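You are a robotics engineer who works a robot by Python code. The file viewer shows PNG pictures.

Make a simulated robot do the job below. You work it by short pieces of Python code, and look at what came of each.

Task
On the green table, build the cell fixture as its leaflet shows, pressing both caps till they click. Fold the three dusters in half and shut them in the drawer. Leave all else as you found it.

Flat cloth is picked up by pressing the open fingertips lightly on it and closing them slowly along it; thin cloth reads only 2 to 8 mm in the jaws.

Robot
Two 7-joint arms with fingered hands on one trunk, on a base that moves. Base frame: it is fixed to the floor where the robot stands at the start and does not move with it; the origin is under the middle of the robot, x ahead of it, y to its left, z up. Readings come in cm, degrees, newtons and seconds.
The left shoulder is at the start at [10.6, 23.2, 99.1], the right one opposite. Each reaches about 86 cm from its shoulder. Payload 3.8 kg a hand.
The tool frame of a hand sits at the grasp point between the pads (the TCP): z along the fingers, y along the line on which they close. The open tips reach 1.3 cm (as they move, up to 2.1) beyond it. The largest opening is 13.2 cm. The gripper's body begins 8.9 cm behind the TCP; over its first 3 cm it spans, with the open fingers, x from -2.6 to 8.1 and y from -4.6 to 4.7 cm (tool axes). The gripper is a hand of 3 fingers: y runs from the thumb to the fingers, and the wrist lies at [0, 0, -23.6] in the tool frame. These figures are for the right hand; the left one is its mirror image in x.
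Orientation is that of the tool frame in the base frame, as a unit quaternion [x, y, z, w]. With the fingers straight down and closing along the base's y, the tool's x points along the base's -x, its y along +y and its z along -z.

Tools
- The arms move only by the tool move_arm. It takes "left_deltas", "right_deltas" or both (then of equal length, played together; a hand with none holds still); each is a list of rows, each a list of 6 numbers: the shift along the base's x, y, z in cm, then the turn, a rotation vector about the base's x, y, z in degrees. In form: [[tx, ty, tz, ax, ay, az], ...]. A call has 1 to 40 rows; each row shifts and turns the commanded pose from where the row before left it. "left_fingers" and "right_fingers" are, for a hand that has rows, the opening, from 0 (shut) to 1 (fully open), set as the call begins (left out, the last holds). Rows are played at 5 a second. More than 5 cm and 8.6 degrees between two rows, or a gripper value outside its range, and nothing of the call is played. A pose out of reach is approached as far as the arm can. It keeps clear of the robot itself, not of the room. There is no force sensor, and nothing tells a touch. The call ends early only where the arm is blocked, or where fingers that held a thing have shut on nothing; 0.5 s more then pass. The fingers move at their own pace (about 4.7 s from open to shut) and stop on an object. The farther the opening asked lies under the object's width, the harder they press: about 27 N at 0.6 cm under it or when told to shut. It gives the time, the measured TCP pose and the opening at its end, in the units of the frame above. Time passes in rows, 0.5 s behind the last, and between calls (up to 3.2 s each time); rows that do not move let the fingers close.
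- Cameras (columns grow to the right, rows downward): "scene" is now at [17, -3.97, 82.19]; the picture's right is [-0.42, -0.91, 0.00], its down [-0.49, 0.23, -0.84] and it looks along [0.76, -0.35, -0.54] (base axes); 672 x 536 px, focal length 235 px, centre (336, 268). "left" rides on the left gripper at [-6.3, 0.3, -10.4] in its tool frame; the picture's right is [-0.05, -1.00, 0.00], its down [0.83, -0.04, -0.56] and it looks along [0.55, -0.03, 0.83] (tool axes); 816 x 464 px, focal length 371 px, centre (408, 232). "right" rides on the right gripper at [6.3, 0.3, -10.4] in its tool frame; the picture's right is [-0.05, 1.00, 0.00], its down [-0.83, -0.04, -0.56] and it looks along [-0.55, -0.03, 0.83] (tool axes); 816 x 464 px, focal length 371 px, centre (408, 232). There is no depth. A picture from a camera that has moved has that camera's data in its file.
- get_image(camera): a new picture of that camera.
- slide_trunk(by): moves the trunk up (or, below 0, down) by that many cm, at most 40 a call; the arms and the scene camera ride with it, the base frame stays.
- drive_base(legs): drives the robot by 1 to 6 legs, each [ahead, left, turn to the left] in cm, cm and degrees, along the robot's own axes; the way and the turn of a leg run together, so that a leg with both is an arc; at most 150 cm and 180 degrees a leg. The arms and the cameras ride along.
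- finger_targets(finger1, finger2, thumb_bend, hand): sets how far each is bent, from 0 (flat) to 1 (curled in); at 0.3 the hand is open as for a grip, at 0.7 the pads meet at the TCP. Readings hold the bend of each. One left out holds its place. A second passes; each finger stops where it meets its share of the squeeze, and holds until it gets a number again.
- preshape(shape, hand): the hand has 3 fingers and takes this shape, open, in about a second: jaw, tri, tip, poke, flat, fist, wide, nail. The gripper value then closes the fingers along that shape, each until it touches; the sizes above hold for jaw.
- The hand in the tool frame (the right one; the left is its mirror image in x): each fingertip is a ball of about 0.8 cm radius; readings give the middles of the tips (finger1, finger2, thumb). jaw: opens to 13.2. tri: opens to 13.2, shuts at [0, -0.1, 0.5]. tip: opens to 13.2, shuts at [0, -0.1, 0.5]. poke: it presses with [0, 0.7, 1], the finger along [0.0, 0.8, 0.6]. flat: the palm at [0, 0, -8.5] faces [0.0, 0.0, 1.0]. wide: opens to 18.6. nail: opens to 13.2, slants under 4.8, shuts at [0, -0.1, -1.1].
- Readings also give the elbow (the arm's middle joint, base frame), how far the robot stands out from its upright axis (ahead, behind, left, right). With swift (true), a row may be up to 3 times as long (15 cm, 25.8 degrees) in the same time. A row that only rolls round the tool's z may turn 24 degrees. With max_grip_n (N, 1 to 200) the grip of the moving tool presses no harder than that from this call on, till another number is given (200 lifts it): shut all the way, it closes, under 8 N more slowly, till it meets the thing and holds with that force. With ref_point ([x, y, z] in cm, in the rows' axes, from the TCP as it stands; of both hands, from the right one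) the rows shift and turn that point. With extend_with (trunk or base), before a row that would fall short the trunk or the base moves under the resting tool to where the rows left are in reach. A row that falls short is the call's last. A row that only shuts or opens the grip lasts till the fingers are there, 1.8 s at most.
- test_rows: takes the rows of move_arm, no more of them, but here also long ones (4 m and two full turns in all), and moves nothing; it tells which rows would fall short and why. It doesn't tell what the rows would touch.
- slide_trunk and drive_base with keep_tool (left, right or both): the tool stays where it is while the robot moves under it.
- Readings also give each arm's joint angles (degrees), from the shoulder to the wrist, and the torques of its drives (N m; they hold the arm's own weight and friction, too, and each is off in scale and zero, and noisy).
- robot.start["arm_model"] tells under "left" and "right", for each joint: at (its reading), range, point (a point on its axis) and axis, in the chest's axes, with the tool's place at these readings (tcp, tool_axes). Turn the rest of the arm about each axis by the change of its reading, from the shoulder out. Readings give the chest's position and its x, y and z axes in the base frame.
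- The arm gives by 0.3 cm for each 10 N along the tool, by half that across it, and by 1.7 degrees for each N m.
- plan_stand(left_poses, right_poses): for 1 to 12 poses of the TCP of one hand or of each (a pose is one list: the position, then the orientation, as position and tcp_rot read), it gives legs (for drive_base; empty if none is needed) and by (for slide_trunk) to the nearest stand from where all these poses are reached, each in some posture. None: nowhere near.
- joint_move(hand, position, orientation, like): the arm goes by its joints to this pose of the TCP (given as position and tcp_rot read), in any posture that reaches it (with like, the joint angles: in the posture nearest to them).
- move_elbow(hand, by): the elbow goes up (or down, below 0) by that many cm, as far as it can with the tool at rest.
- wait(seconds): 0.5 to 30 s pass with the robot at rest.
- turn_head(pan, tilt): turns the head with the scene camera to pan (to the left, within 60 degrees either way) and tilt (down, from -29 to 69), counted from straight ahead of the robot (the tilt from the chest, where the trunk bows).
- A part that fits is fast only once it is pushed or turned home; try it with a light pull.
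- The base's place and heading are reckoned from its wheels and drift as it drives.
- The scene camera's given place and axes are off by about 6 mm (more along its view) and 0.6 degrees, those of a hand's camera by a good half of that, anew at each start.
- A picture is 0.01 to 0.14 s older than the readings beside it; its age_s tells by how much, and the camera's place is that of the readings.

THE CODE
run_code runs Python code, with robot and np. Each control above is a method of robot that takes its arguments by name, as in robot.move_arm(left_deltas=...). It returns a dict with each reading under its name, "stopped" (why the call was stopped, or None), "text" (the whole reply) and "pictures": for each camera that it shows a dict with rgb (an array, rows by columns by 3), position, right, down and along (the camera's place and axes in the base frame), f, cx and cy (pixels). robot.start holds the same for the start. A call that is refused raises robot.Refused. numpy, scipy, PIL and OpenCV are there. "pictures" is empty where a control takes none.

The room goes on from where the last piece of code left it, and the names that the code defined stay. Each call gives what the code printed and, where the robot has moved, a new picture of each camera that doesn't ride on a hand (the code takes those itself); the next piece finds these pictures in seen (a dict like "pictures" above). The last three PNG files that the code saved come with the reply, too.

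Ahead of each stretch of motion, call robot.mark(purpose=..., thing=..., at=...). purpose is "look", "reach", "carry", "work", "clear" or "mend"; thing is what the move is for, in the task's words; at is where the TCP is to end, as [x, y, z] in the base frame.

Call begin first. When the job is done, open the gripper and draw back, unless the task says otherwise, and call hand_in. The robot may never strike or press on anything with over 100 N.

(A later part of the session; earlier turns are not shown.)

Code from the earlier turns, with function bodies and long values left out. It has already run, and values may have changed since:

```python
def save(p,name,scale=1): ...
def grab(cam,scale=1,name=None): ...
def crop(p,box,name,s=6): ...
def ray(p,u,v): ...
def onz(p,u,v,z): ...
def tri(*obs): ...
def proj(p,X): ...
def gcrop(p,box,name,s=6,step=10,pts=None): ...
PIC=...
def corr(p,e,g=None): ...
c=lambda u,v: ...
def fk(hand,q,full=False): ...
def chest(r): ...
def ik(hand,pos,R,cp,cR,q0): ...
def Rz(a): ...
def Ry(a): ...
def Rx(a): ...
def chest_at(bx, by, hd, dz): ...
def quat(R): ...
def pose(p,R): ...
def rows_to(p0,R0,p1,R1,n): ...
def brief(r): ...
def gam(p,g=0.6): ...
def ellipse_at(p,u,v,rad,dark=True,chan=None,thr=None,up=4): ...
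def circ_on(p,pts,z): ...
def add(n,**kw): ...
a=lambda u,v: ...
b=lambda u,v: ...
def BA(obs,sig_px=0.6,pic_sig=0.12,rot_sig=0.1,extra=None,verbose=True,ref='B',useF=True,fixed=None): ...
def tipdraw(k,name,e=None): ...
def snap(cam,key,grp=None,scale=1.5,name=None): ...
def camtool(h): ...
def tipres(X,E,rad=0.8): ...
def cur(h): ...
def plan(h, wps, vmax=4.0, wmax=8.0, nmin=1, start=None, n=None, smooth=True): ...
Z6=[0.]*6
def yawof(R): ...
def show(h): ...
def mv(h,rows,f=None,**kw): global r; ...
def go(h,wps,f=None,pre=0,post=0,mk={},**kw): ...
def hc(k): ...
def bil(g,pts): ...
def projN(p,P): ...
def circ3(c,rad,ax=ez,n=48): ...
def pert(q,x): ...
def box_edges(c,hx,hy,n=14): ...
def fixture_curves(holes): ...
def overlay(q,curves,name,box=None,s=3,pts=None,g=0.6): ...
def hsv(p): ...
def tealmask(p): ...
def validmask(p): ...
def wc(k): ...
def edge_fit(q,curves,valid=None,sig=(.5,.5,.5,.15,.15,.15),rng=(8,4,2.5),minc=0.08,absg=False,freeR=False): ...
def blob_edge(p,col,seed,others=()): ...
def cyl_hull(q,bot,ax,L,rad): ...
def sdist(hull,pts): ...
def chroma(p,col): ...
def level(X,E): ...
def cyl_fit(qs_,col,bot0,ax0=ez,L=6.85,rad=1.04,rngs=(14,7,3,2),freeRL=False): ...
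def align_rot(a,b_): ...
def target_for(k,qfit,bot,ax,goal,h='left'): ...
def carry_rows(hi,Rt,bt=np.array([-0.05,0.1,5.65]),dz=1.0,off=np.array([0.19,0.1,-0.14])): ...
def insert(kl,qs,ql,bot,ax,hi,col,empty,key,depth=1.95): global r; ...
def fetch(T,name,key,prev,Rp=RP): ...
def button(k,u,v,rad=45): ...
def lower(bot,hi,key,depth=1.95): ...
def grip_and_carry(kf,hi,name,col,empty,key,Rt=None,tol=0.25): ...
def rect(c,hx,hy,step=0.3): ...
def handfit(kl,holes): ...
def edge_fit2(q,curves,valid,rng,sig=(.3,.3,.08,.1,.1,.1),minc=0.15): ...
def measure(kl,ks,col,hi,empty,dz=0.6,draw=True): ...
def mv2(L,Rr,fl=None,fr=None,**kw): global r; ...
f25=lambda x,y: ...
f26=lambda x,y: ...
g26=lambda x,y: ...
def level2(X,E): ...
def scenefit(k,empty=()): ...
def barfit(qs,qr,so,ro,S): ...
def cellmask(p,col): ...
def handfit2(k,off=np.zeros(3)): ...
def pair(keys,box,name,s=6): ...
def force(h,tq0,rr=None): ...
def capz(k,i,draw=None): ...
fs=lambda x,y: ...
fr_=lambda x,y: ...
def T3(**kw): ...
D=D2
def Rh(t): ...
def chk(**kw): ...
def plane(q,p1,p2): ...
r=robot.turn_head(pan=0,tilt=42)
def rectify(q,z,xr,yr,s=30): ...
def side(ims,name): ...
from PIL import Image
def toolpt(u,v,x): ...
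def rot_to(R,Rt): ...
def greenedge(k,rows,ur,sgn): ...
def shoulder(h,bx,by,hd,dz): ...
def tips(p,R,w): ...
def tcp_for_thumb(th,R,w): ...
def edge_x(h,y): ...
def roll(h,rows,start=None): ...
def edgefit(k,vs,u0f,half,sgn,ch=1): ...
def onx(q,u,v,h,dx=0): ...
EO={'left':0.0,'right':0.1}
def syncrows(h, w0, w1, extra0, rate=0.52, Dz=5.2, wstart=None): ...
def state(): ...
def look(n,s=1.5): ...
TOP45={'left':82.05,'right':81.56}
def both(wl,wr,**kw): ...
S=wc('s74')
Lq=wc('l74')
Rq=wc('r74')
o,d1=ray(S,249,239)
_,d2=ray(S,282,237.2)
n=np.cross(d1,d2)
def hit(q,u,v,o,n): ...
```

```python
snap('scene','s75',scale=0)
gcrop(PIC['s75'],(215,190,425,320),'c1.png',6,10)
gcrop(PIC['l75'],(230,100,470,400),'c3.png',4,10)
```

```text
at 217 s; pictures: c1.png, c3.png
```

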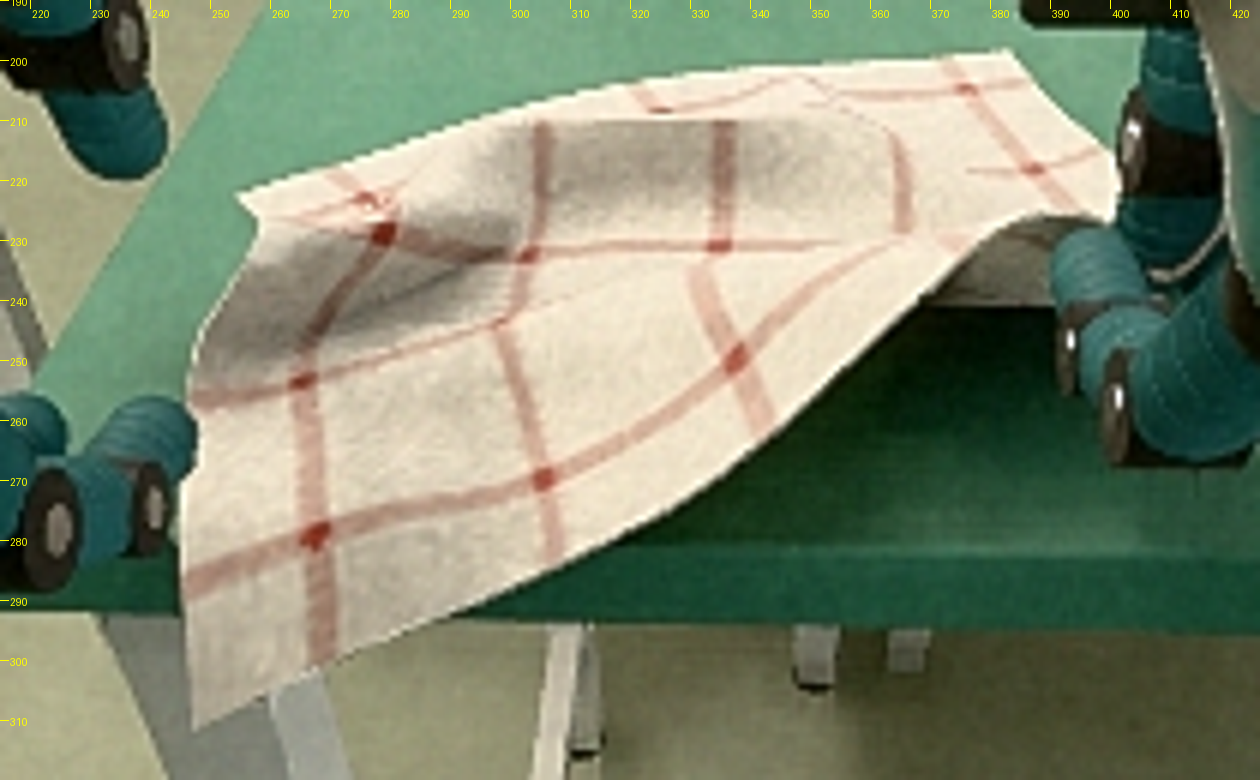

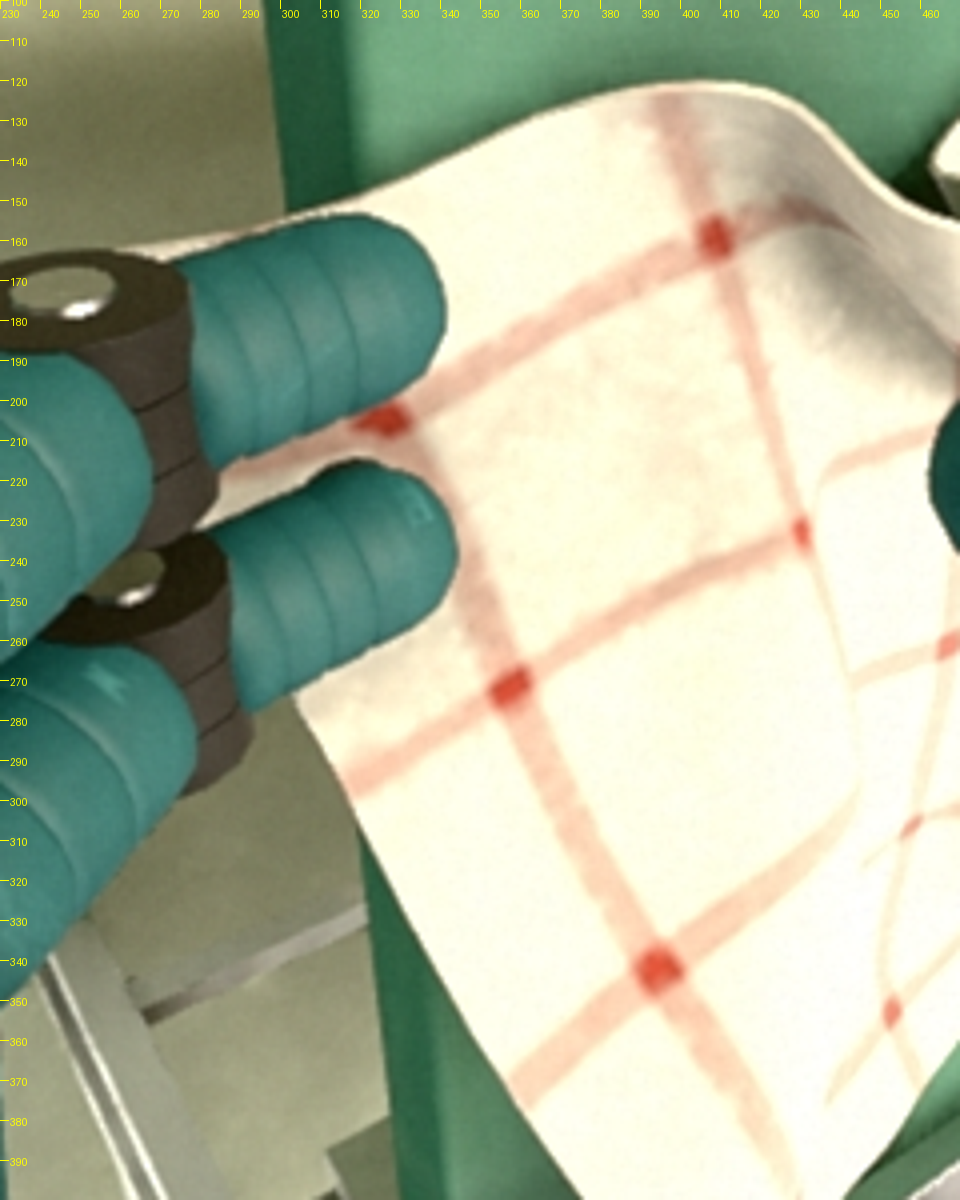

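```python
S=wc('s75');Lq=wc('l75')
for nm,(l,s) in dict(c11=((326,204),(267.5,279)),c21=((357,271.5),(305.5,269.5)),c31=((395,342),(337.5,250)),h2=((317,296),(307,284)),h3=((359,375),(343,262)),c12=((408,159),(265.5,253.5))).items():
    P,e=tri((Lq,*l),(S,*s));print(nm,P.round(2),e.round(2),'L on z82.3',onz(hc('l75'),*l,82.3).round(2))
for z in [82,81.5,81,80.5]: print(z,onz(S,247,311.5,z).round(2),onz(S,269,300.5,z).round(2),onz(S,267.5,279,z).round(2))
```

```text
c11 [45.66 37.45 81.94] [0.02 0.02] L on z82.3 [45.33 37.59 82.3 ]
c21 [46.88 32.82 82.3 ] [0.06 0.06] L on z82.3 [46.67 32.74 82.3 ]
c31 [47.68 28.74 84.8 ] [0.02 0.02] L on z82.3 [49.25 24.81 82.3 ]
h2 [44.33 32.44 82.35] [0.02 0.02] L on z82.3 [44.16 32.25 82.3 ]
h3 [45.01 28.2  85.14] [0.03 0.03] L on z82.3 [46.18 23.5  82.3 ]
c12 [50.48 38.63 82.1 ] [0.07 0.07] L on z82.3 [50.14 38.7  82.3 ]
82 [40.68 38.66 82.  ] [42.18 36.58 82.  ] [45.63 37.42 82.  ]
81.5 [41.07 38.88 81.5 ] [42.6  36.76 81.5 ] [46.14 37.61 81.5 ]
81 [41.45 39.11 81.  ] [43.03 36.93 81.  ] [46.65 37.8  81.  ]
80.5 [41.84 39.33 80.5 ] [43.45 37.1  80.5 ] [47.16 38.   80.5 ]
at 217 s; pictures: none, as the robot has not moved
```

```python
def tcp_for_finger(f,R,w): return np.array(f)-R@np.array([0,w/2+0.8,0.48])
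h='left';R40=Rh(42);y=37.35;e=edge_x(h,y)+EO[h];t=TOP45[h];w=5.3;Dd=w+1.66
zf=t+1.45-Dd*np.sin(np.radians(42))
print(e,zf)
wps=[(tcp_for_finger([40.2,38.3,83.0],Rh(39),w),Rh(39)),(tcp_for_finger([39.9,y,zf+0.5],R40,w),R40),(tcp_for_finger([41.5,y,zf-0.05],R40,w),R40),(tcp_for_finger([e-1.6,y,zf],R40,w),R40)]
rows=plan(h,wps,vmax=1.6)
print([tuple(map(float,tips(pp,RR,w)[1].round(1))) for pp,RR in roll(h,rows)])
print([tuple(map(float,tips(pp,RR,w)[0].round(1))) for pp,RR in roll(h,rows)])
chk(left_deltas=rows)
mv(h,rows,0.4)
state();look(76)
```

```text
45.58241 78.84285097974235
[(42.1, 39.7, 85.9), (41.0, 39.0, 84.7), (40.3, 38.5, 83.4), (40.0, 37.9, 81.8), (39.9, 37.4, 80.0), (40.4, 37.4, 79.0), (42.2, 37.4, 78.8), (43.4, 37.4, 78.8), (44.0, 37.4, 78.8)]
[(47.7, 39.5, 90.1), (46.5, 38.8, 89.0), (45.7, 38.3, 87.8), (45.3, 37.7, 86.3), (45.1, 37.3, 84.6), (45.5, 37.2, 83.7), (47.3, 37.2, 83.5), (48.5, 37.2, 83.5), (49.1, 37.2, 83.5)]
left t 219.7 stop None [46.27 37.26 81.49] yaw 87.9 zaxis [ 0.67 -0.02 -0.74] w 5.23 q [103.5, 31.2, -122.2, 130.5, -154.0, 82.6, 142.2]
force L [ 1.7 -0.4 -0.7] R [ 3.5  1.6 -2.5]
left 5.23 [[-1.21, 3.48, 0.61], [1.23, 3.38, 0.57], [0.02, -3.47, 0.46]] [(-1.44, -3.34), (-1.48, -3.25), (3.57, 1.42)]
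right 0.0 [[1.2, -0.36, 0.36], [-1.24, -0.21, 0.31], [-0.02, -0.89, 0.28]] [(0.1, 6.62), (0.02, 6.57), (0.51, 7.01)]
at 220 s; pictures: scene, now.png
```

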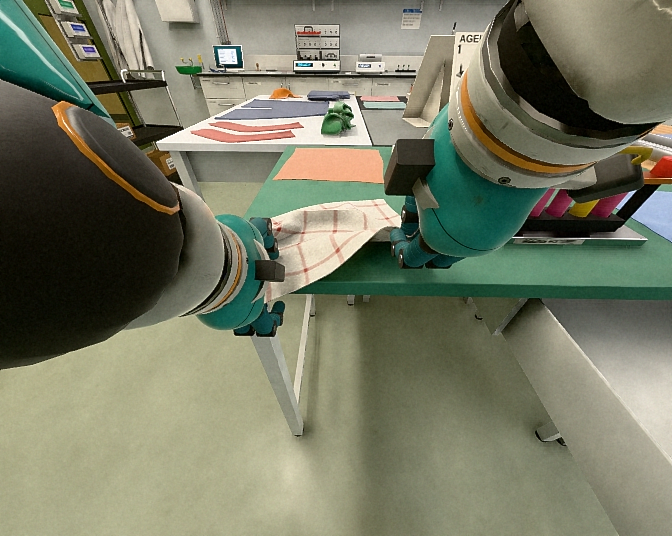

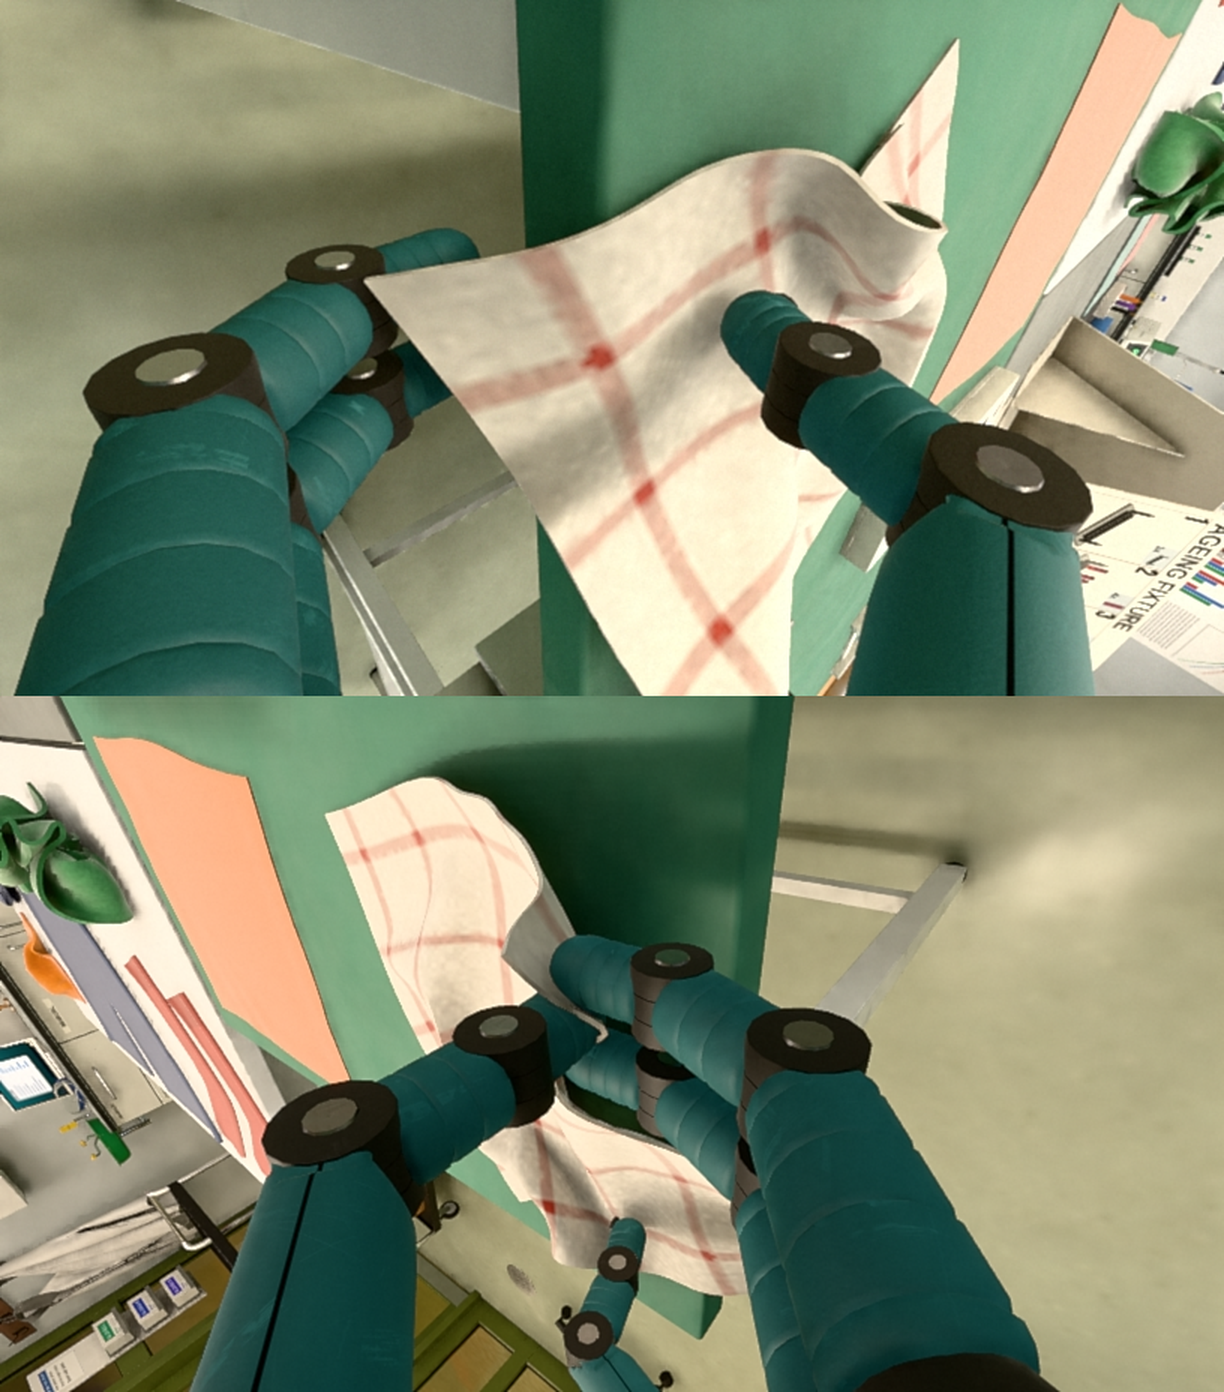

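```python
def pinchrows(w0,t,rate=0.58,w1=-0.4,tail=4):
    n=int(np.ceil((w0-w1)/rate));W=np.maximum(w0-rate*np.arange(n+1),w1);c,s=np.cos(np.radians(t)),np.sin(np.radians(t))
    return [[float(d/2*c*0.9993),float(-d/2*c*0.0366),float(-d/2*s),0,0,0] for d in np.diff(W)]+[Z6]*tail
mv('left',pinchrows(5.23,42),0,max_grip_n=10)
state();look(77)
```

```text
left t 222.6 stop None [44.13 37.34 83.37] yaw 87.9 zaxis [ 0.67 -0.03 -0.74] w 0.0 q [104.3, 31.3, -120.5, 135.7, -152.3, 87.3, 143.5]
force L [ 1.9 -1.1 -2.9] R [ 3.3  1.1 -1.8]
left 0.0 [[-1.21, 0.24, 0.64], [1.27, 0.4, 0.72], [-0.01, -0.87, 0.52]] [(-1.16, 0.68), (-1.31, 0.52), (-0.46, 1.52)]
right 0.0 [[1.2, -0.36, 0.36], [-1.24, -0.21, 0.31], [-0.02, -0.89, 0.28]] [(0.1, 6.63), (0.02, 6.56), (0.51, 7.0)]
at 223 s; pictures: scene, now.png
```

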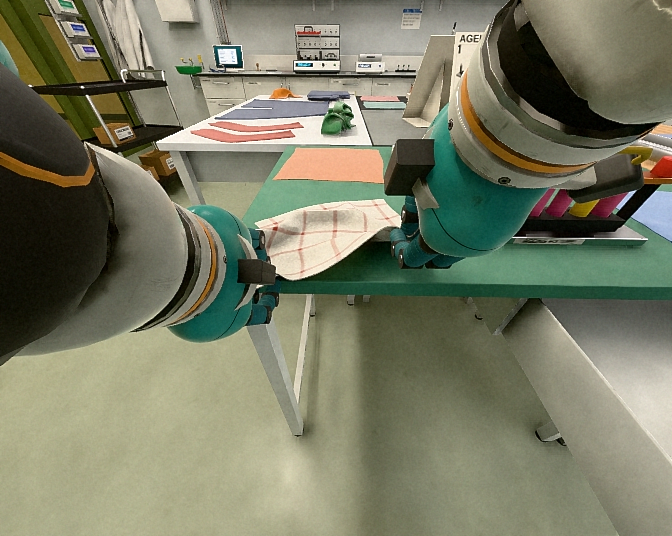

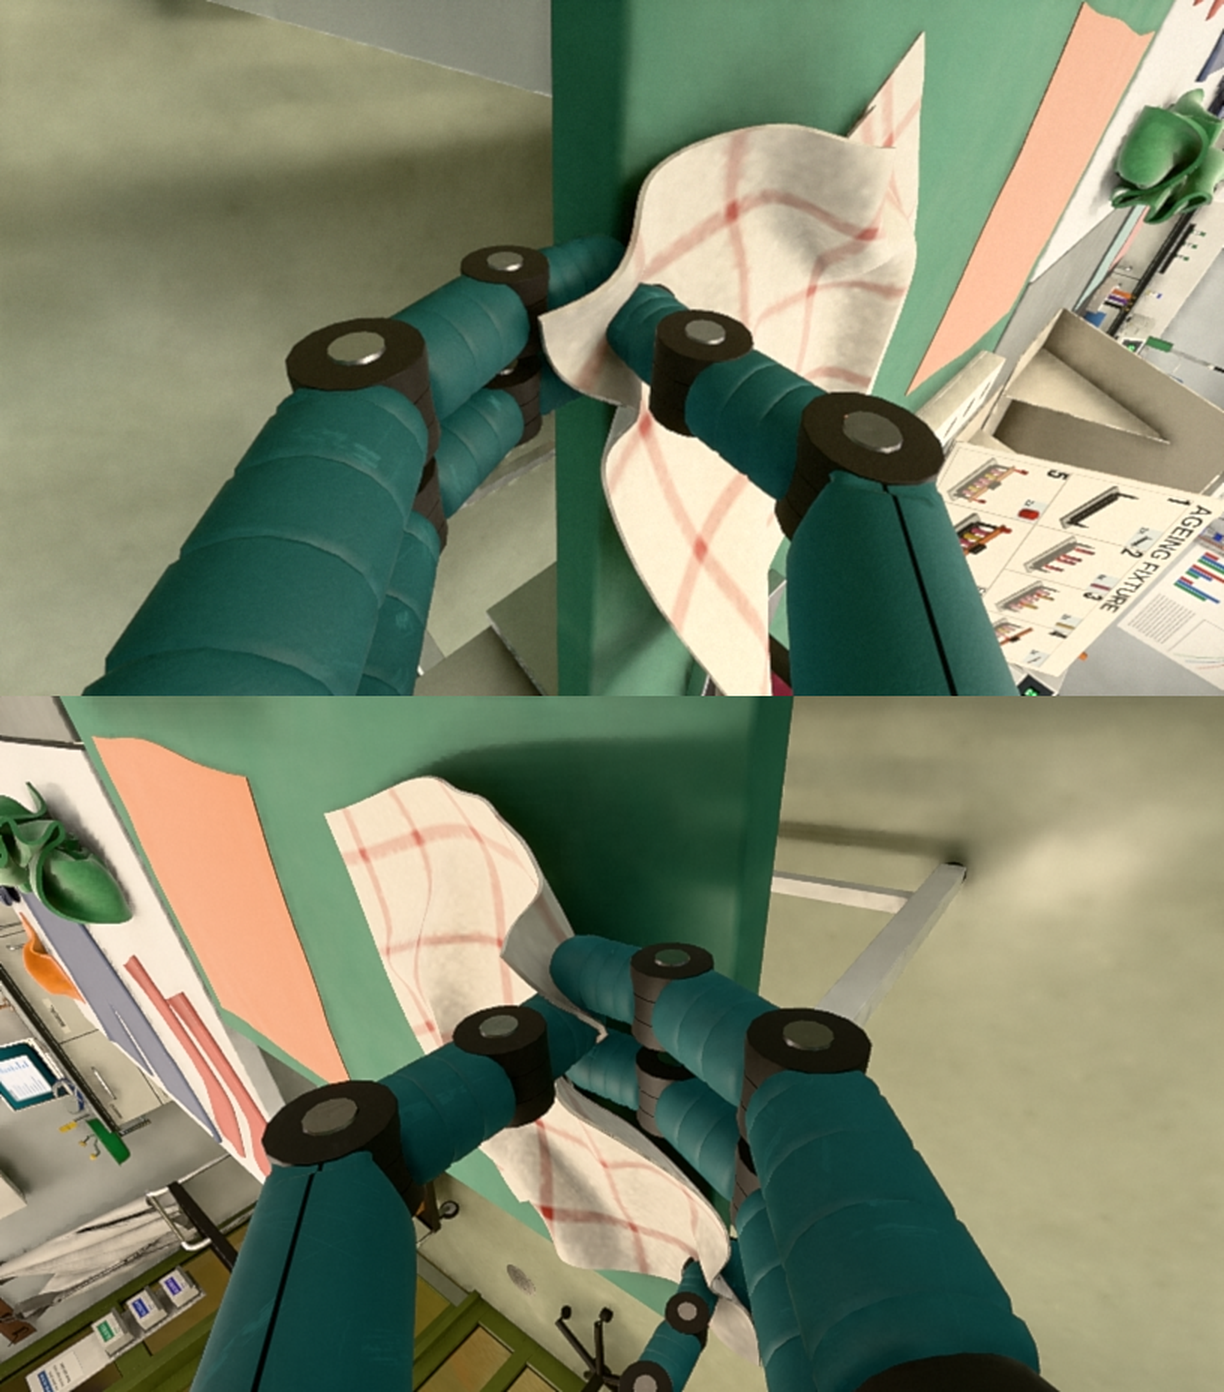

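```python
robot.mark(purpose='carry',thing='checked duster',at=[45.8,21.3,106])
L,Rw=both([([45.4,39.3,89.5],Rh(34)),([46.0,39.8,97],Rh(25)),([46.5,39.8,105.2],Rh(18))],[([45.0,21.3,91.5],Rh(33)),([45.4,21.3,98],Rh(25)),([45.8,21.3,106],Rh(18))],vmax=2.2)
print(len(L));mv2(L,Rw)
state();look(78)
```

```text
12
left t 225.4 stop None [ 46.48  39.79 105.21] yaw 87.7 zaxis [ 0.31 -0.01 -0.95] w 0.0 q [137.7, 62.0, -106.4, 128.3, -81.2, 64.0, 88.0]
right t 225.4 stop None [ 45.77  21.28 106.02] yaw 87.4 zaxis [ 0.31 -0.01 -0.95] w 0.0 q [100.5, 52.3, -59.0, 125.6, 87.8, -100.4, -84.1]
force L [14.2 -8.4 -8.5] R [8.9 1.5 1.5]
left 0.0 [[-1.21, 0.24, 0.64], [1.27, 0.48, 0.72], [-0.01, -0.87, 0.52]] [(0.83, 22.48), (0.52, 22.33), (1.8, 22.93)]
right 0.0 [[1.13, -0.38, 0.3], [-1.17, -0.41, 0.29], [-0.02, -0.89, 0.28]] [(1.12, 24.29), (1.25, 24.31), (1.65, 24.47)]
at 226 s; pictures: scene, now.png
```

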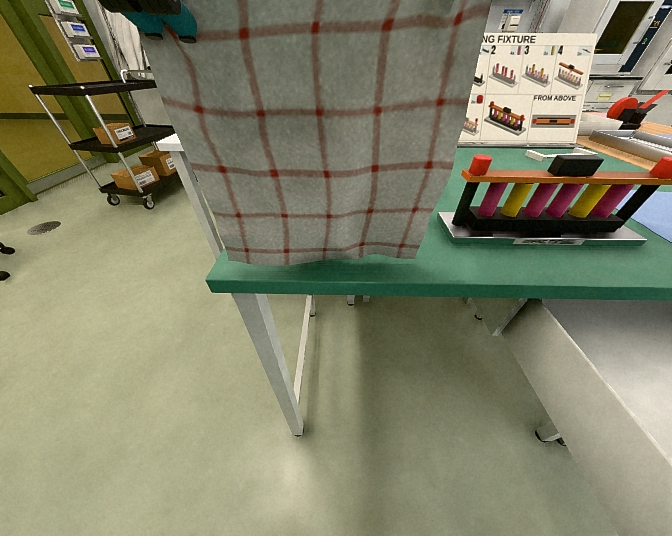

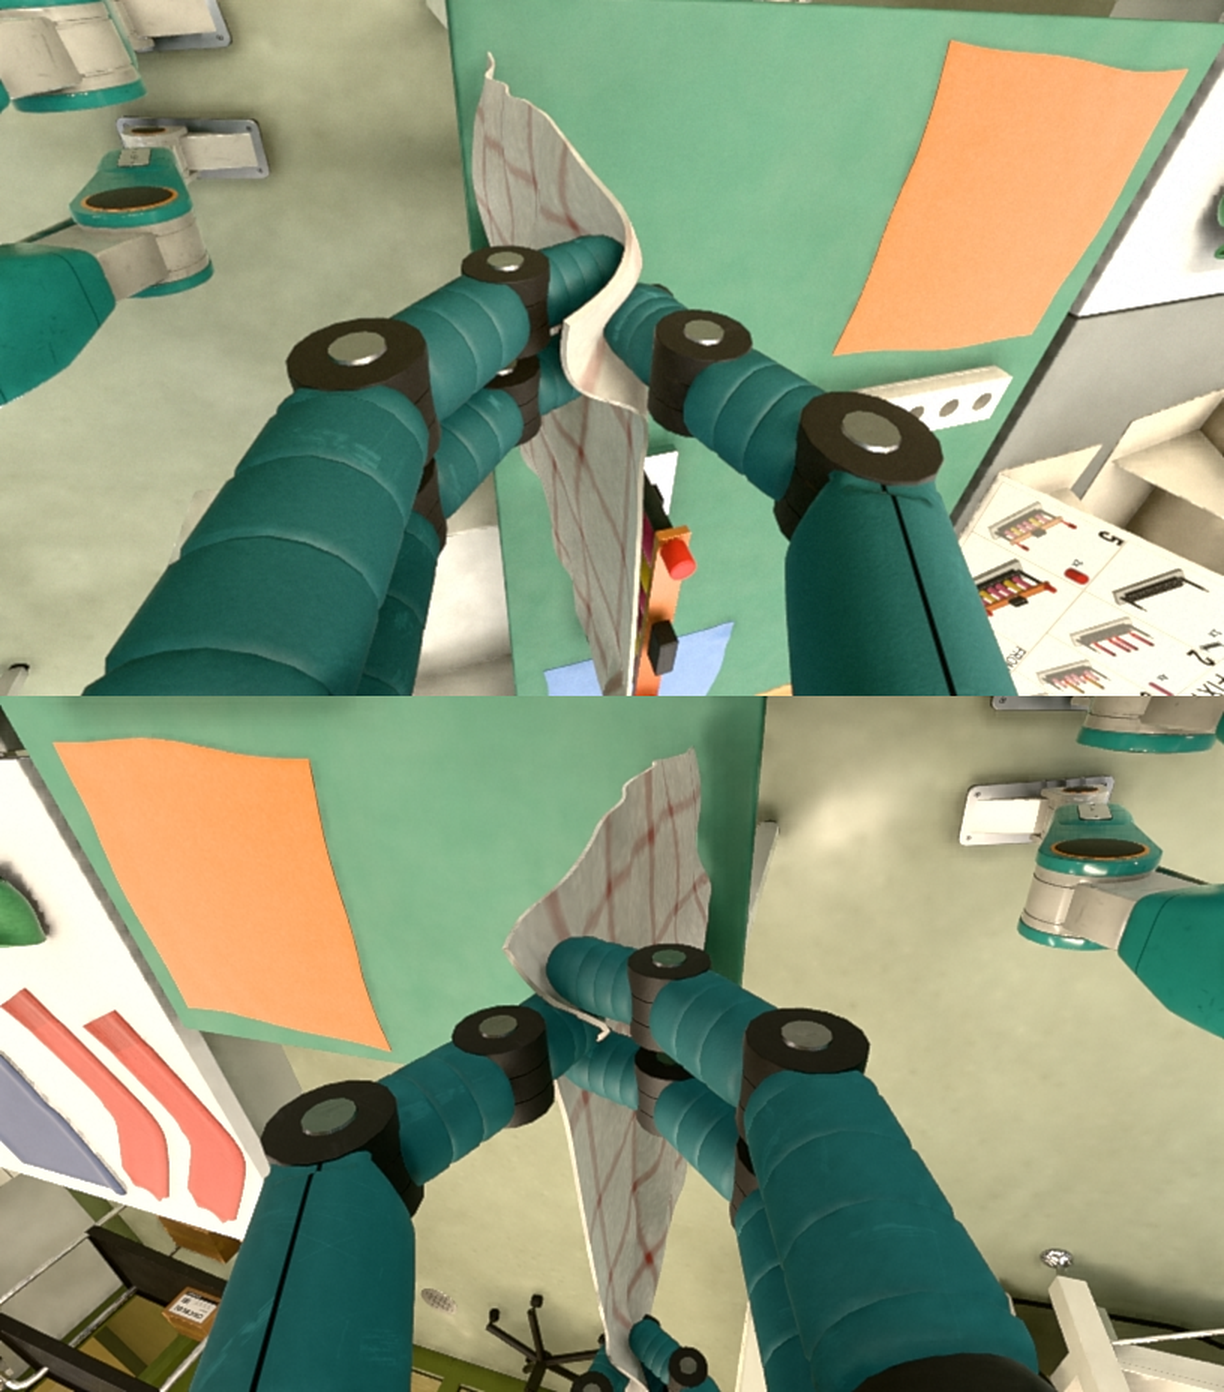

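```python
print([(k,np.round(PIC[k]['position'],0).tolist(),np.round(PIC[k]['along'],2).tolist()) for k in PIC if k.startswith('s')])
ims=[robot.start['pictures'][c]['rgb'] for c in robot.start['pictures']]
print([(c,np.round(p['position']),np.round(p['along'],2)) for c,p in robot.start['pictures'].items()])
Image.fromarray(ims[0]).resize((1344,1072)).save('o1.png')
if len(ims)>2: Image.fromarray(np.vstack(ims[1:3])).save('o2.png')
```

```text
[('s0', [17.0, -4.0, 82.0], [0.76, -0.35, -0.54]), ('s1', [21.0, 0.0, 107.0], [0.91, -0.0, -0.42]), ('s2', [48.0, -6.0, 104.0], [0.77, -0.01, -0.64]), ('s3', [47.0, -6.0, 96.0], [0.77, -0.01, -0.64]), ('s6', [47.0, -6.0, 96.0], [0.77, -0.01, -0.64]), ('s7', [47.0, -6.0, 96.0], [0.77, -0.01, -0.64]), ('s8', [48.0, -6.0, 102.0], [0.77, -0.01, -0.64]), ('s9', [48.0, -6.0, 102.0], [0.77, -0.01, -0.64]), ('s12', [48.0, -6.0, 102.0], [0.77, -0.01, -0.64]), ('s13', [48.0, -6.0, 102.0], [0.77, -0.01, -0.64]), ('s15', [48.0, -6.0, 102.0], [0.77, -0.01, -0.64]), ('s18', [48.0, -6.0, 102.0], [0.77, -0.01, -0.64]), ('s21', [48.0, -6.0, 102.0], [0.77, -0.01, -0.64]), ('s24', [47.0, -6.0, 95.0], [0.77, -0.01, -0.64]), ('s26', [47.0, -6.0, 95.0], [0.77, -0.01, -0.64]), ('s29', [48.0, -6.0, 102.0], [0.77, -0.01, -0.64]), ('s30', [48.0, -6.0, 102.0], [0.77, -0.01, -0.64]), ('s31', [48.0, -6.0, 102.0], [0.77, -0.01, -0.64]), ('s32', [48.0, -6.0, 102.0], [0.77, -0.01, -0.64]), ('s33', [48.0, -6.0, 102.0], [0.77, -0.01, -0.64]), ('s34', [48.0, -6.0, 102.0], [0.77, -0.01, -0.64]), ('s35', [48.0, -6.0, 102.0], [0.77, -0.01, -0.64]), ('s36_0', [48.0, -6.0, 102.0], [0.77, -0.01, -0.64]), ('s36_1', [48.0, -6.0, 102.0], [0.77, -0.01, -0.64]), ('s37', [48.0, -6.0, 102.0], [0.77, -0.01, -0.64]), ('s38', [48.0, -6.0, 102.0], [0.77, -0.01, -0.64]), ('s39', [48.0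, -6.0, 102.0], [0.77, -0.01, -0.64]), ('s40', [48.0, -6.0, 102.0], [0.77, -0.01, -0.64]), ('s41', [48.0, -6.0, 102.0], [0.77, -0.01, -0.64]), ('s42', [48.0, -6.0, 102.0], [0.77, -0.01, -0.64]), ('s43', [48.0, -6.0, 102.0], [0.77, -0.01, -0.64]), ('s44', [48.0, -6.0, 102.0], [0.77, -0.01, -0.64]), ('s45', [48.0, -6.0, 102.0], [0.77, -0.01, -0.64]), ('s46', [48.0, -6.0, 102.0], [0.77, -0.01, -0.64]), ('s47', [48.0, -6.0, 102.0], [0.77, -0.01, -0.64]), ('s50', [18.0, 4.0, 101.0], [0.61, -0.36, -0.71]), ('s51', [18.0, 4.0, 102.0], [0.61, -0.36, -0.71]), ('s52', [18.0, 4.0, 102.0], [0.61, -0.36, -0.71]), ('s55', [18.0, 4.0, 101.0], [0.61, -0.36, -0.71]), ('s56', [18.0, 4.0, 102.0], [0.61, -0.36, -0.71]), ('s60', [26.0, 30.0, 102.0], [0.74, -0.01, -0.67]), ('s61', [26.0, 30.0, 102.0], [0.74, -0.01, -0.67]), ('s62', [26.0, 30.0, 102.0], [0.74, -0.01, -0.67]), ('s66', [26.0, 30.0, 102.0], [0.74, -0.01, -0.67]), ('s67', [26.0, 30.0, 102.0], [0.74, -0.01, -0.67]), ('s74', [26.0, 30.0, 102.0], [0.74, -0.01, -0.67]), ('s75', [26.0, 30.0, 102.0], [0.74, -0.01, -0.67])]
[('scene', array([17., -4., 82.]), array([ 0.76, -0.35, -0.54])), ('right', array([ 28., -28., 101.]), array([ 0.55, -0.04, -0.83])), ('left', array([ 50.,   2., 102.]), array([-0.56, -0.03, -0.83]))]
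at 226 s; pictures: o1.png, o2.png
```

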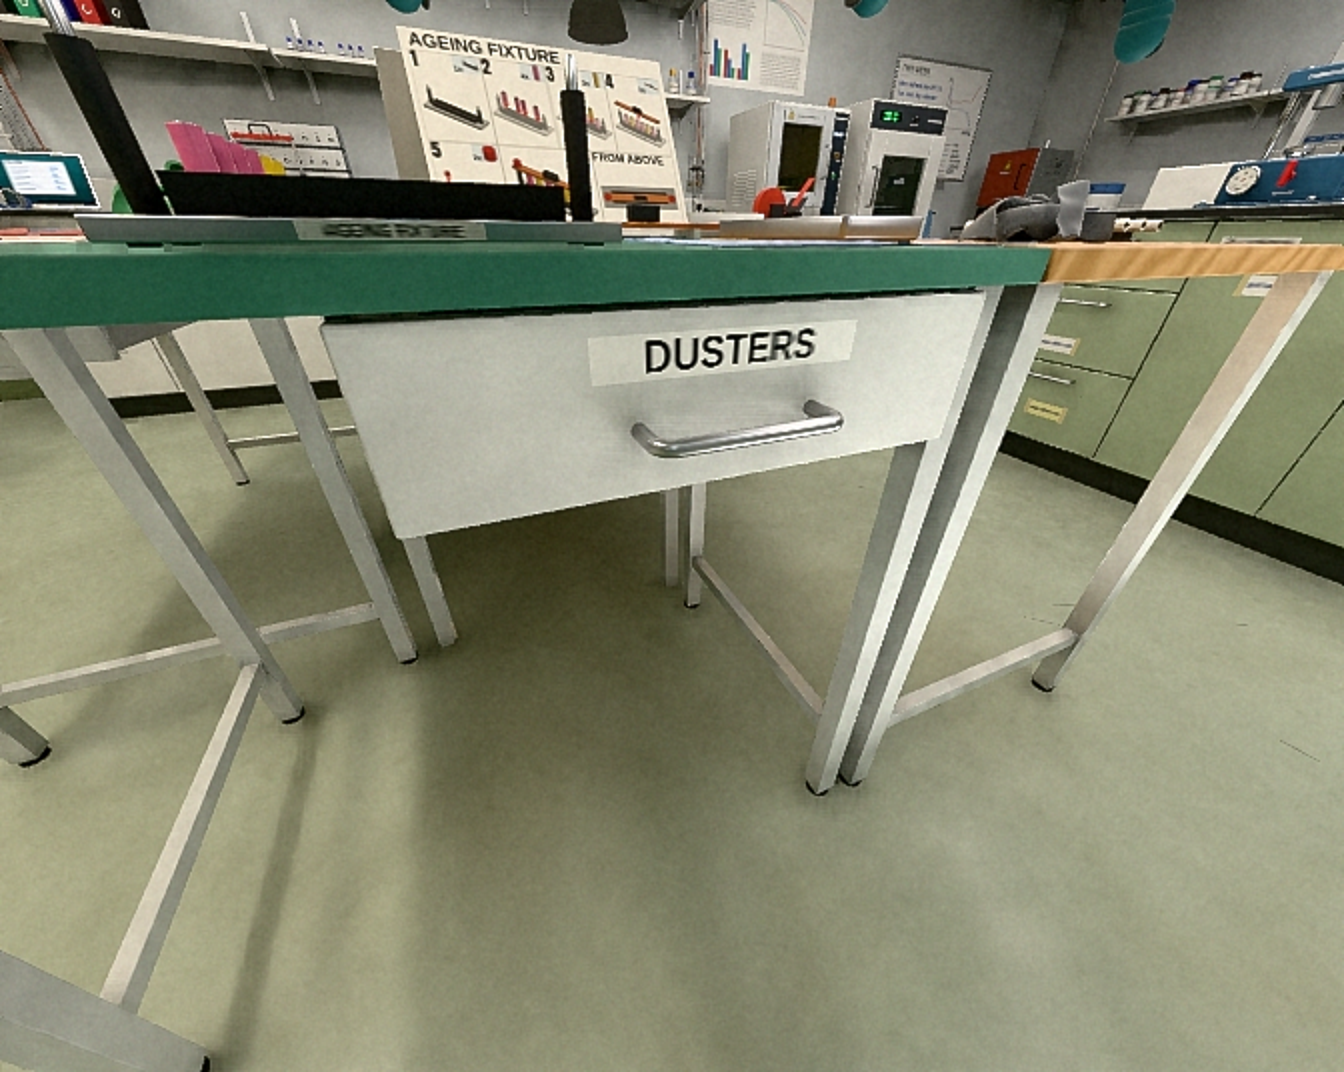

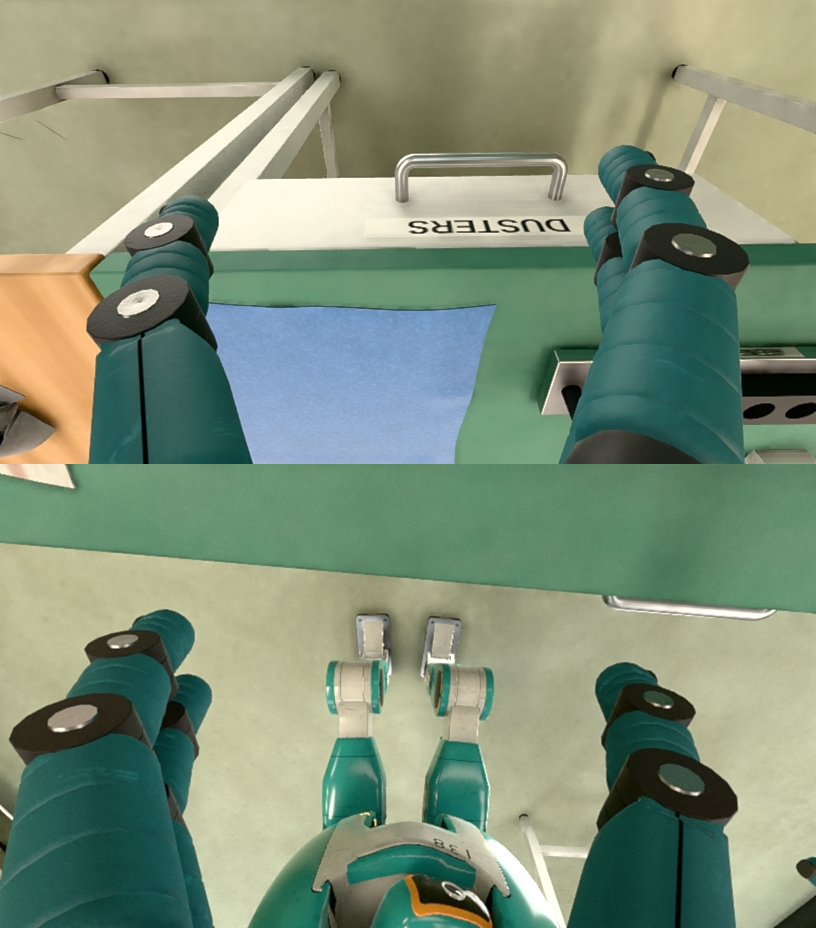

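```python
p=robot.start['pictures']['left']
for u,v in [(524,353),(373,155),(443,158),(5,350),(810,395),(560,463),(200,463)]: print(u,v,onz(p,u,v,0).round(0))
```

```text
524 353 [-78. -53.   0.]
373 155 [ 8. 10.  0.]
443 158 [  8. -10.   0.]
5 350 [-86. 165.   0.]
810 395 [-101. -194.    0.]
560 463 [-172.  -95.    0.]
200 463 [-182.  109.   -0.]
at 226 s; pictures: none, as the robot has not moved
```

```python
robot.mark(purpose='carry',thing='checked duster',at=[29.8,-30.2,106])
r=robot.drive_base(legs=[[-8,-8,0],[-7.2,-43.7,0]]);show('left');show('right');print(r['robot x, y, heading'],r['stopped'])
print(r['left_fingertips'],r['right_fingertips'])
look(79);snap('scene','s79',scale=2)
```

```text
left t 231.3 stop None [ 30.42 -11.73 105.21] yaw 87.9 zaxis [ 0.31 -0.01 -0.95] w 0.0 q [137.7, 62.0, -106.4, 128.5, -81.3, 64.1, 88.1]
right t 231.3 stop None [ 29.8  -30.24 105.98] yaw 87.5 zaxis [ 0.31 -0.01 -0.95] w 0.0 q [100.3, 52.3, -58.9, 125.6, 87.9, -100.1, -84.1]
[-9.36, -21.6, -0.7] None
[[-1.21, 0.24, 0.64], [1.27, 0.48, 0.72], [-0.01, -0.87, 0.52]] [[1.13, -0.38, 0.3], [-1.17, -0.41, 0.29], [-0.02, -0.89, 0.28]]
at 232 s; pictures: scene, now.png, scene.png
```

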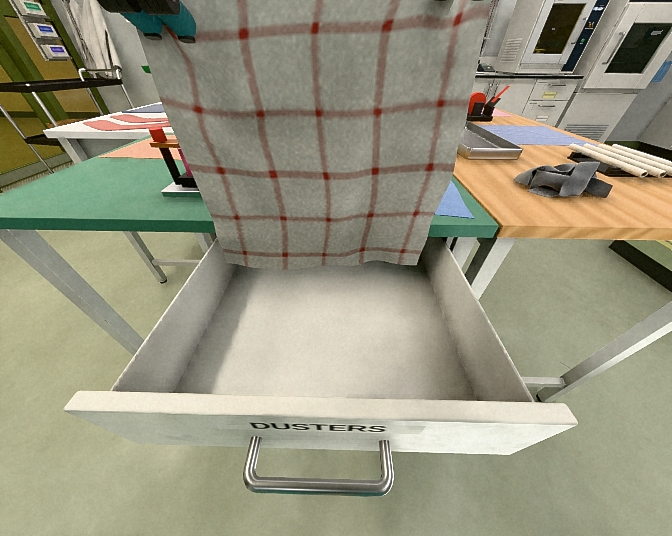

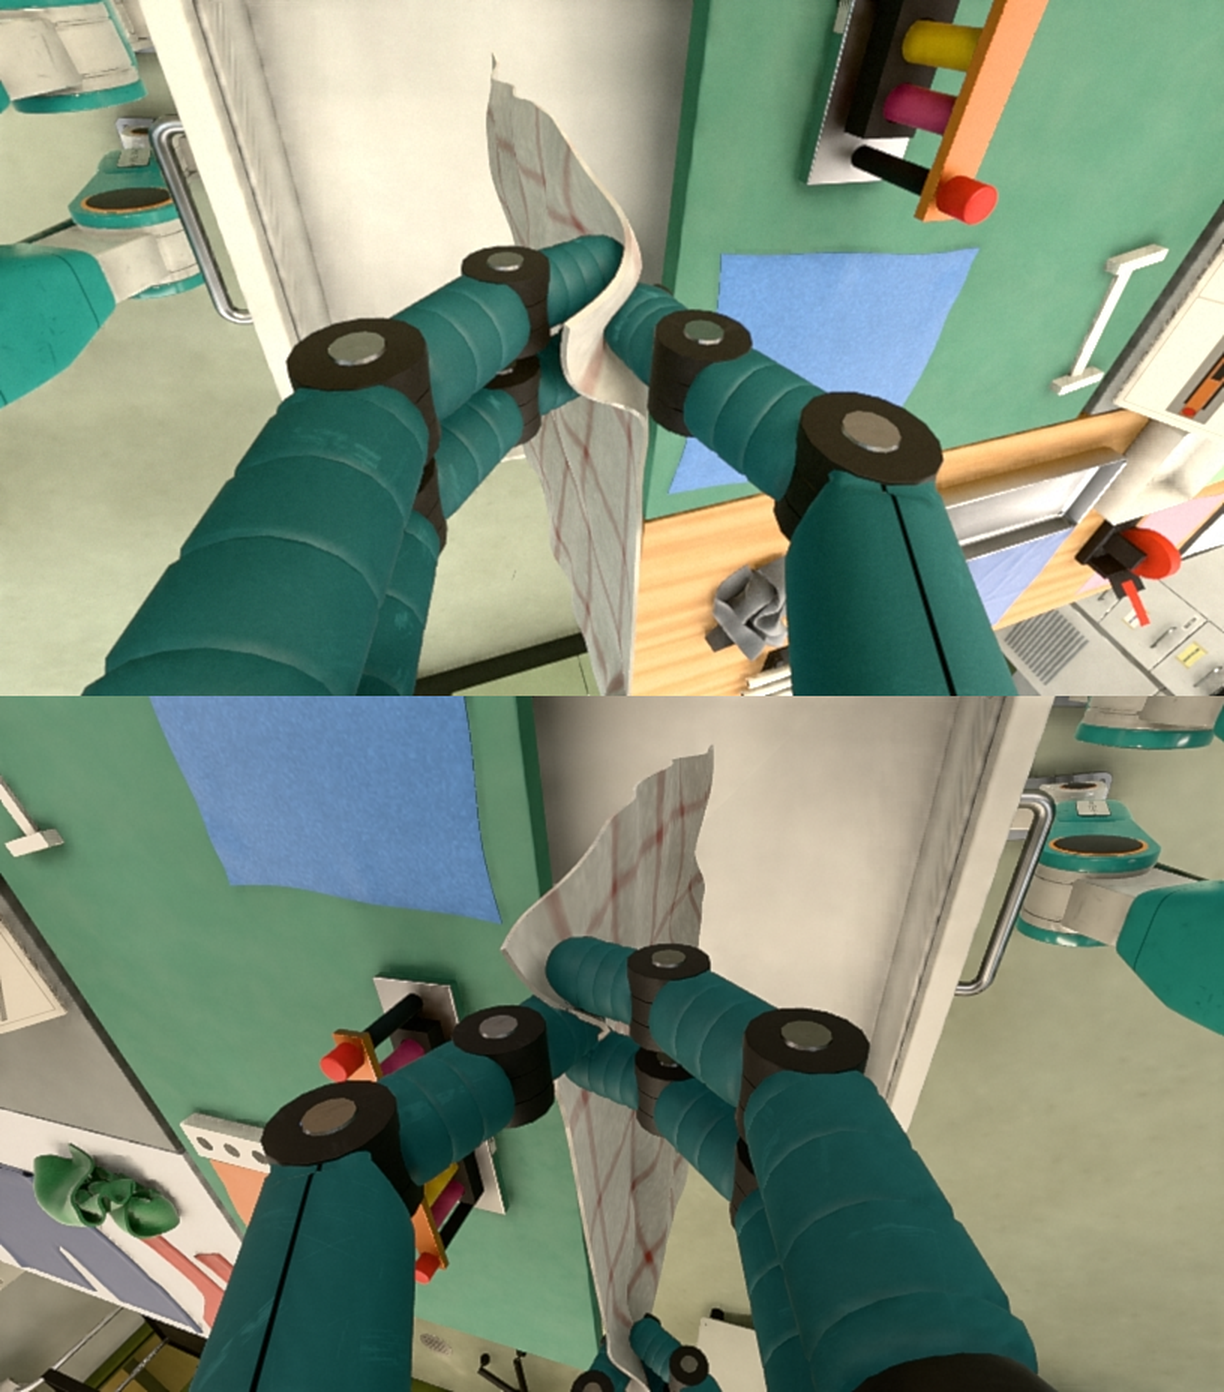

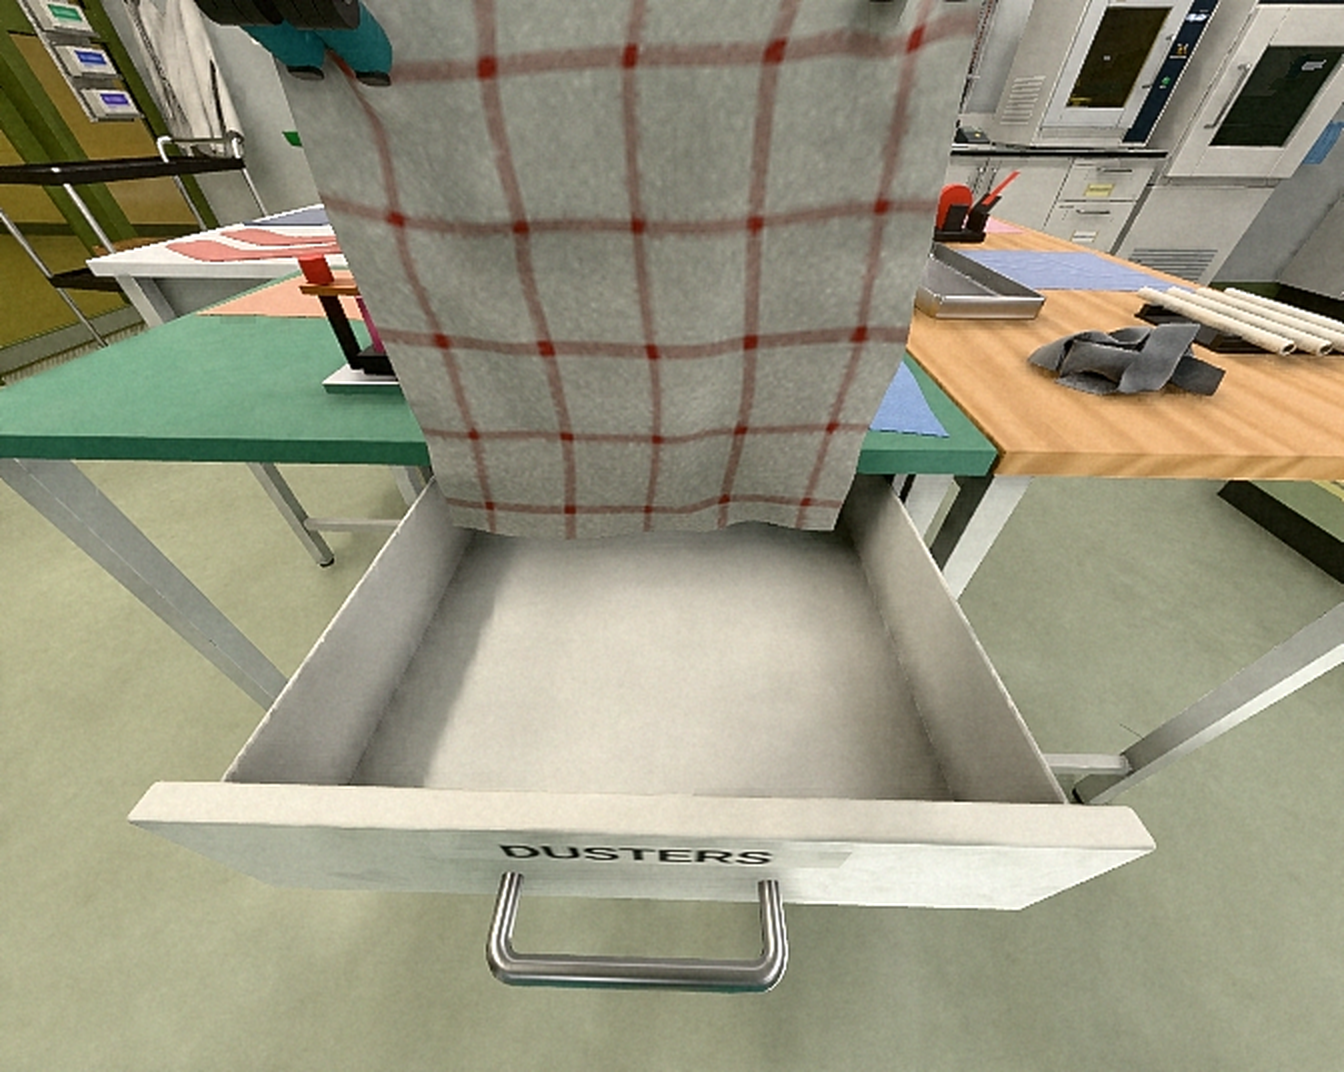

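```python
S=wc('s79');Lq=wc('l79');Rq=wc('r79')
print('bottom L',tri((S,*b(455,526)),(Lq,*a(493,53))))
print('bottom R',tri((S,*b(834,530)),(Rq,*a(712,746-696))))
print('panel top',[onz(S,*b(u,v),78.7).round(1) for u,v in [(160,783),(128,821),(1128,808),(1156,847)]])
print('rim',[onz(S,*b(u,v),77).round(1) for u,v in [(226,778),(434,478),(1062,800),(890,482)]])
print('floor',[onz(S,*b(u,v),68).round(1) for u,v in [(352,783),(470,545),(952,798),(852,545)]])
print('table edge',[onz(S,*b(u,v),81.8).round(1) for u,v in [(100,437),(400,441),(900,449),(998,451)]])
print('handle',[onz(S,*b(u,v),71.2).round(1) for u,v in [(530,970),(750,975)]])
# floor / front wall junction from the two hand cameras
for z in [67.5,68,68.5]:
    print(z,[onz(Lq,*a(u,v),z).round(1) for u,v in [(240,20),(325,300)]],[onz(Rq,*a(u,v-696),z).round(1) for u,v in [(945,710),(885,990)]])
print('edge by hand cams',[onz(Lq,*a(u,v),81.8).round(1) for u,v in [(709,10),(683,250)]],[onz(Rq,*a(u,v-696),81.8).round(1) for u,v in [(517,710),(536,870)]])
print('blue',tri((Lq,*a(721,255)),(Rq,*a(501,922-696))),tri((Lq,*a(978,249)),(Rq,*a(229,884-696))),onz(Lq,*a(668,492),81.9),onz(S,*b(949,436),81.9))
```

```text
bottom L (array([31.58, -8.87, 83.05]), array([0.13, 0.13]))
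bottom R (array([ 31.06, -33.05,  82.97]), array([0., 0.]))
panel top [array([18.1,  2. , 78.7]), array([16.4,  2.1, 78.7]), array([ 16.2, -43.7,  78.7]), array([ 14.6, -43.8,  78.7])]
rim [array([18.9,  0.5, 77. ]), array([45.7, -0.7, 77. ]), array([ 17.1, -42.2,  77. ]), array([ 44.6, -43.5,  77. ])]
floor [array([22. , -0.5, 68. ]), array([46.1, -1.4, 68. ]), array([ 20.3, -41.7,  68. ]), array([ 45.5, -42.6,  68. ])]
table edge [array([45.2, 25.8, 81.8]), array([44.3,  0.1, 81.8]), array([ 42.6, -42.1,  81.8]), array([ 42.2, -50.2,  81.8])]
handle [array([ 11.8, -15.4,  71.2]), array([ 11.4, -26.2,  71.2])]
67.5 [array([17.4, -8.2, 67.5]), array([ 17.2, -28.8,  67.5])] [array([ 17.6, -32.6,  67.5]), array([ 17.8, -11. ,  67.5])]
68 [array([17.5, -8.2, 68. ]), array([ 17.3, -28.6,  68. ])] [array([ 17.7, -32.7,  68. ]), array([ 17.9, -11.3,  68. ])]
68.5 [array([17.7, -8.1, 68.5]), array([ 17.4, -28.3,  68.5])] [array([ 17.8, -32.7,  68.5]), array([ 17.9, -11.5,  68.5])]
edge by hand cams [array([43.8, -7.1, 81.8]), array([ 43.5, -21.4,  81.8])] [array([ 42.6, -35.4,  81.8]), array([ 43.1, -26.1,  81.8])]
blue (array([ 46.61, -22.25,  81.72]), array([0.02, 0.02])) (array([ 71.59, -24.9 ,  81.83]), array([0.03, 0.03])) [ 44.12 -46.35  81.9 ] [ 44.47 -47.08  81.9 ]
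at 232 s; pictures: none, as the robot has not moved
```

```python
gcrop(PIC['s79'],(100,300,240,410),'c1.png',8,10);gcrop(PIC['s79'],(420,300,560,420),'c2.png',8,10)
```

```text
at 232 s; pictures: c1.png, c2.png
```

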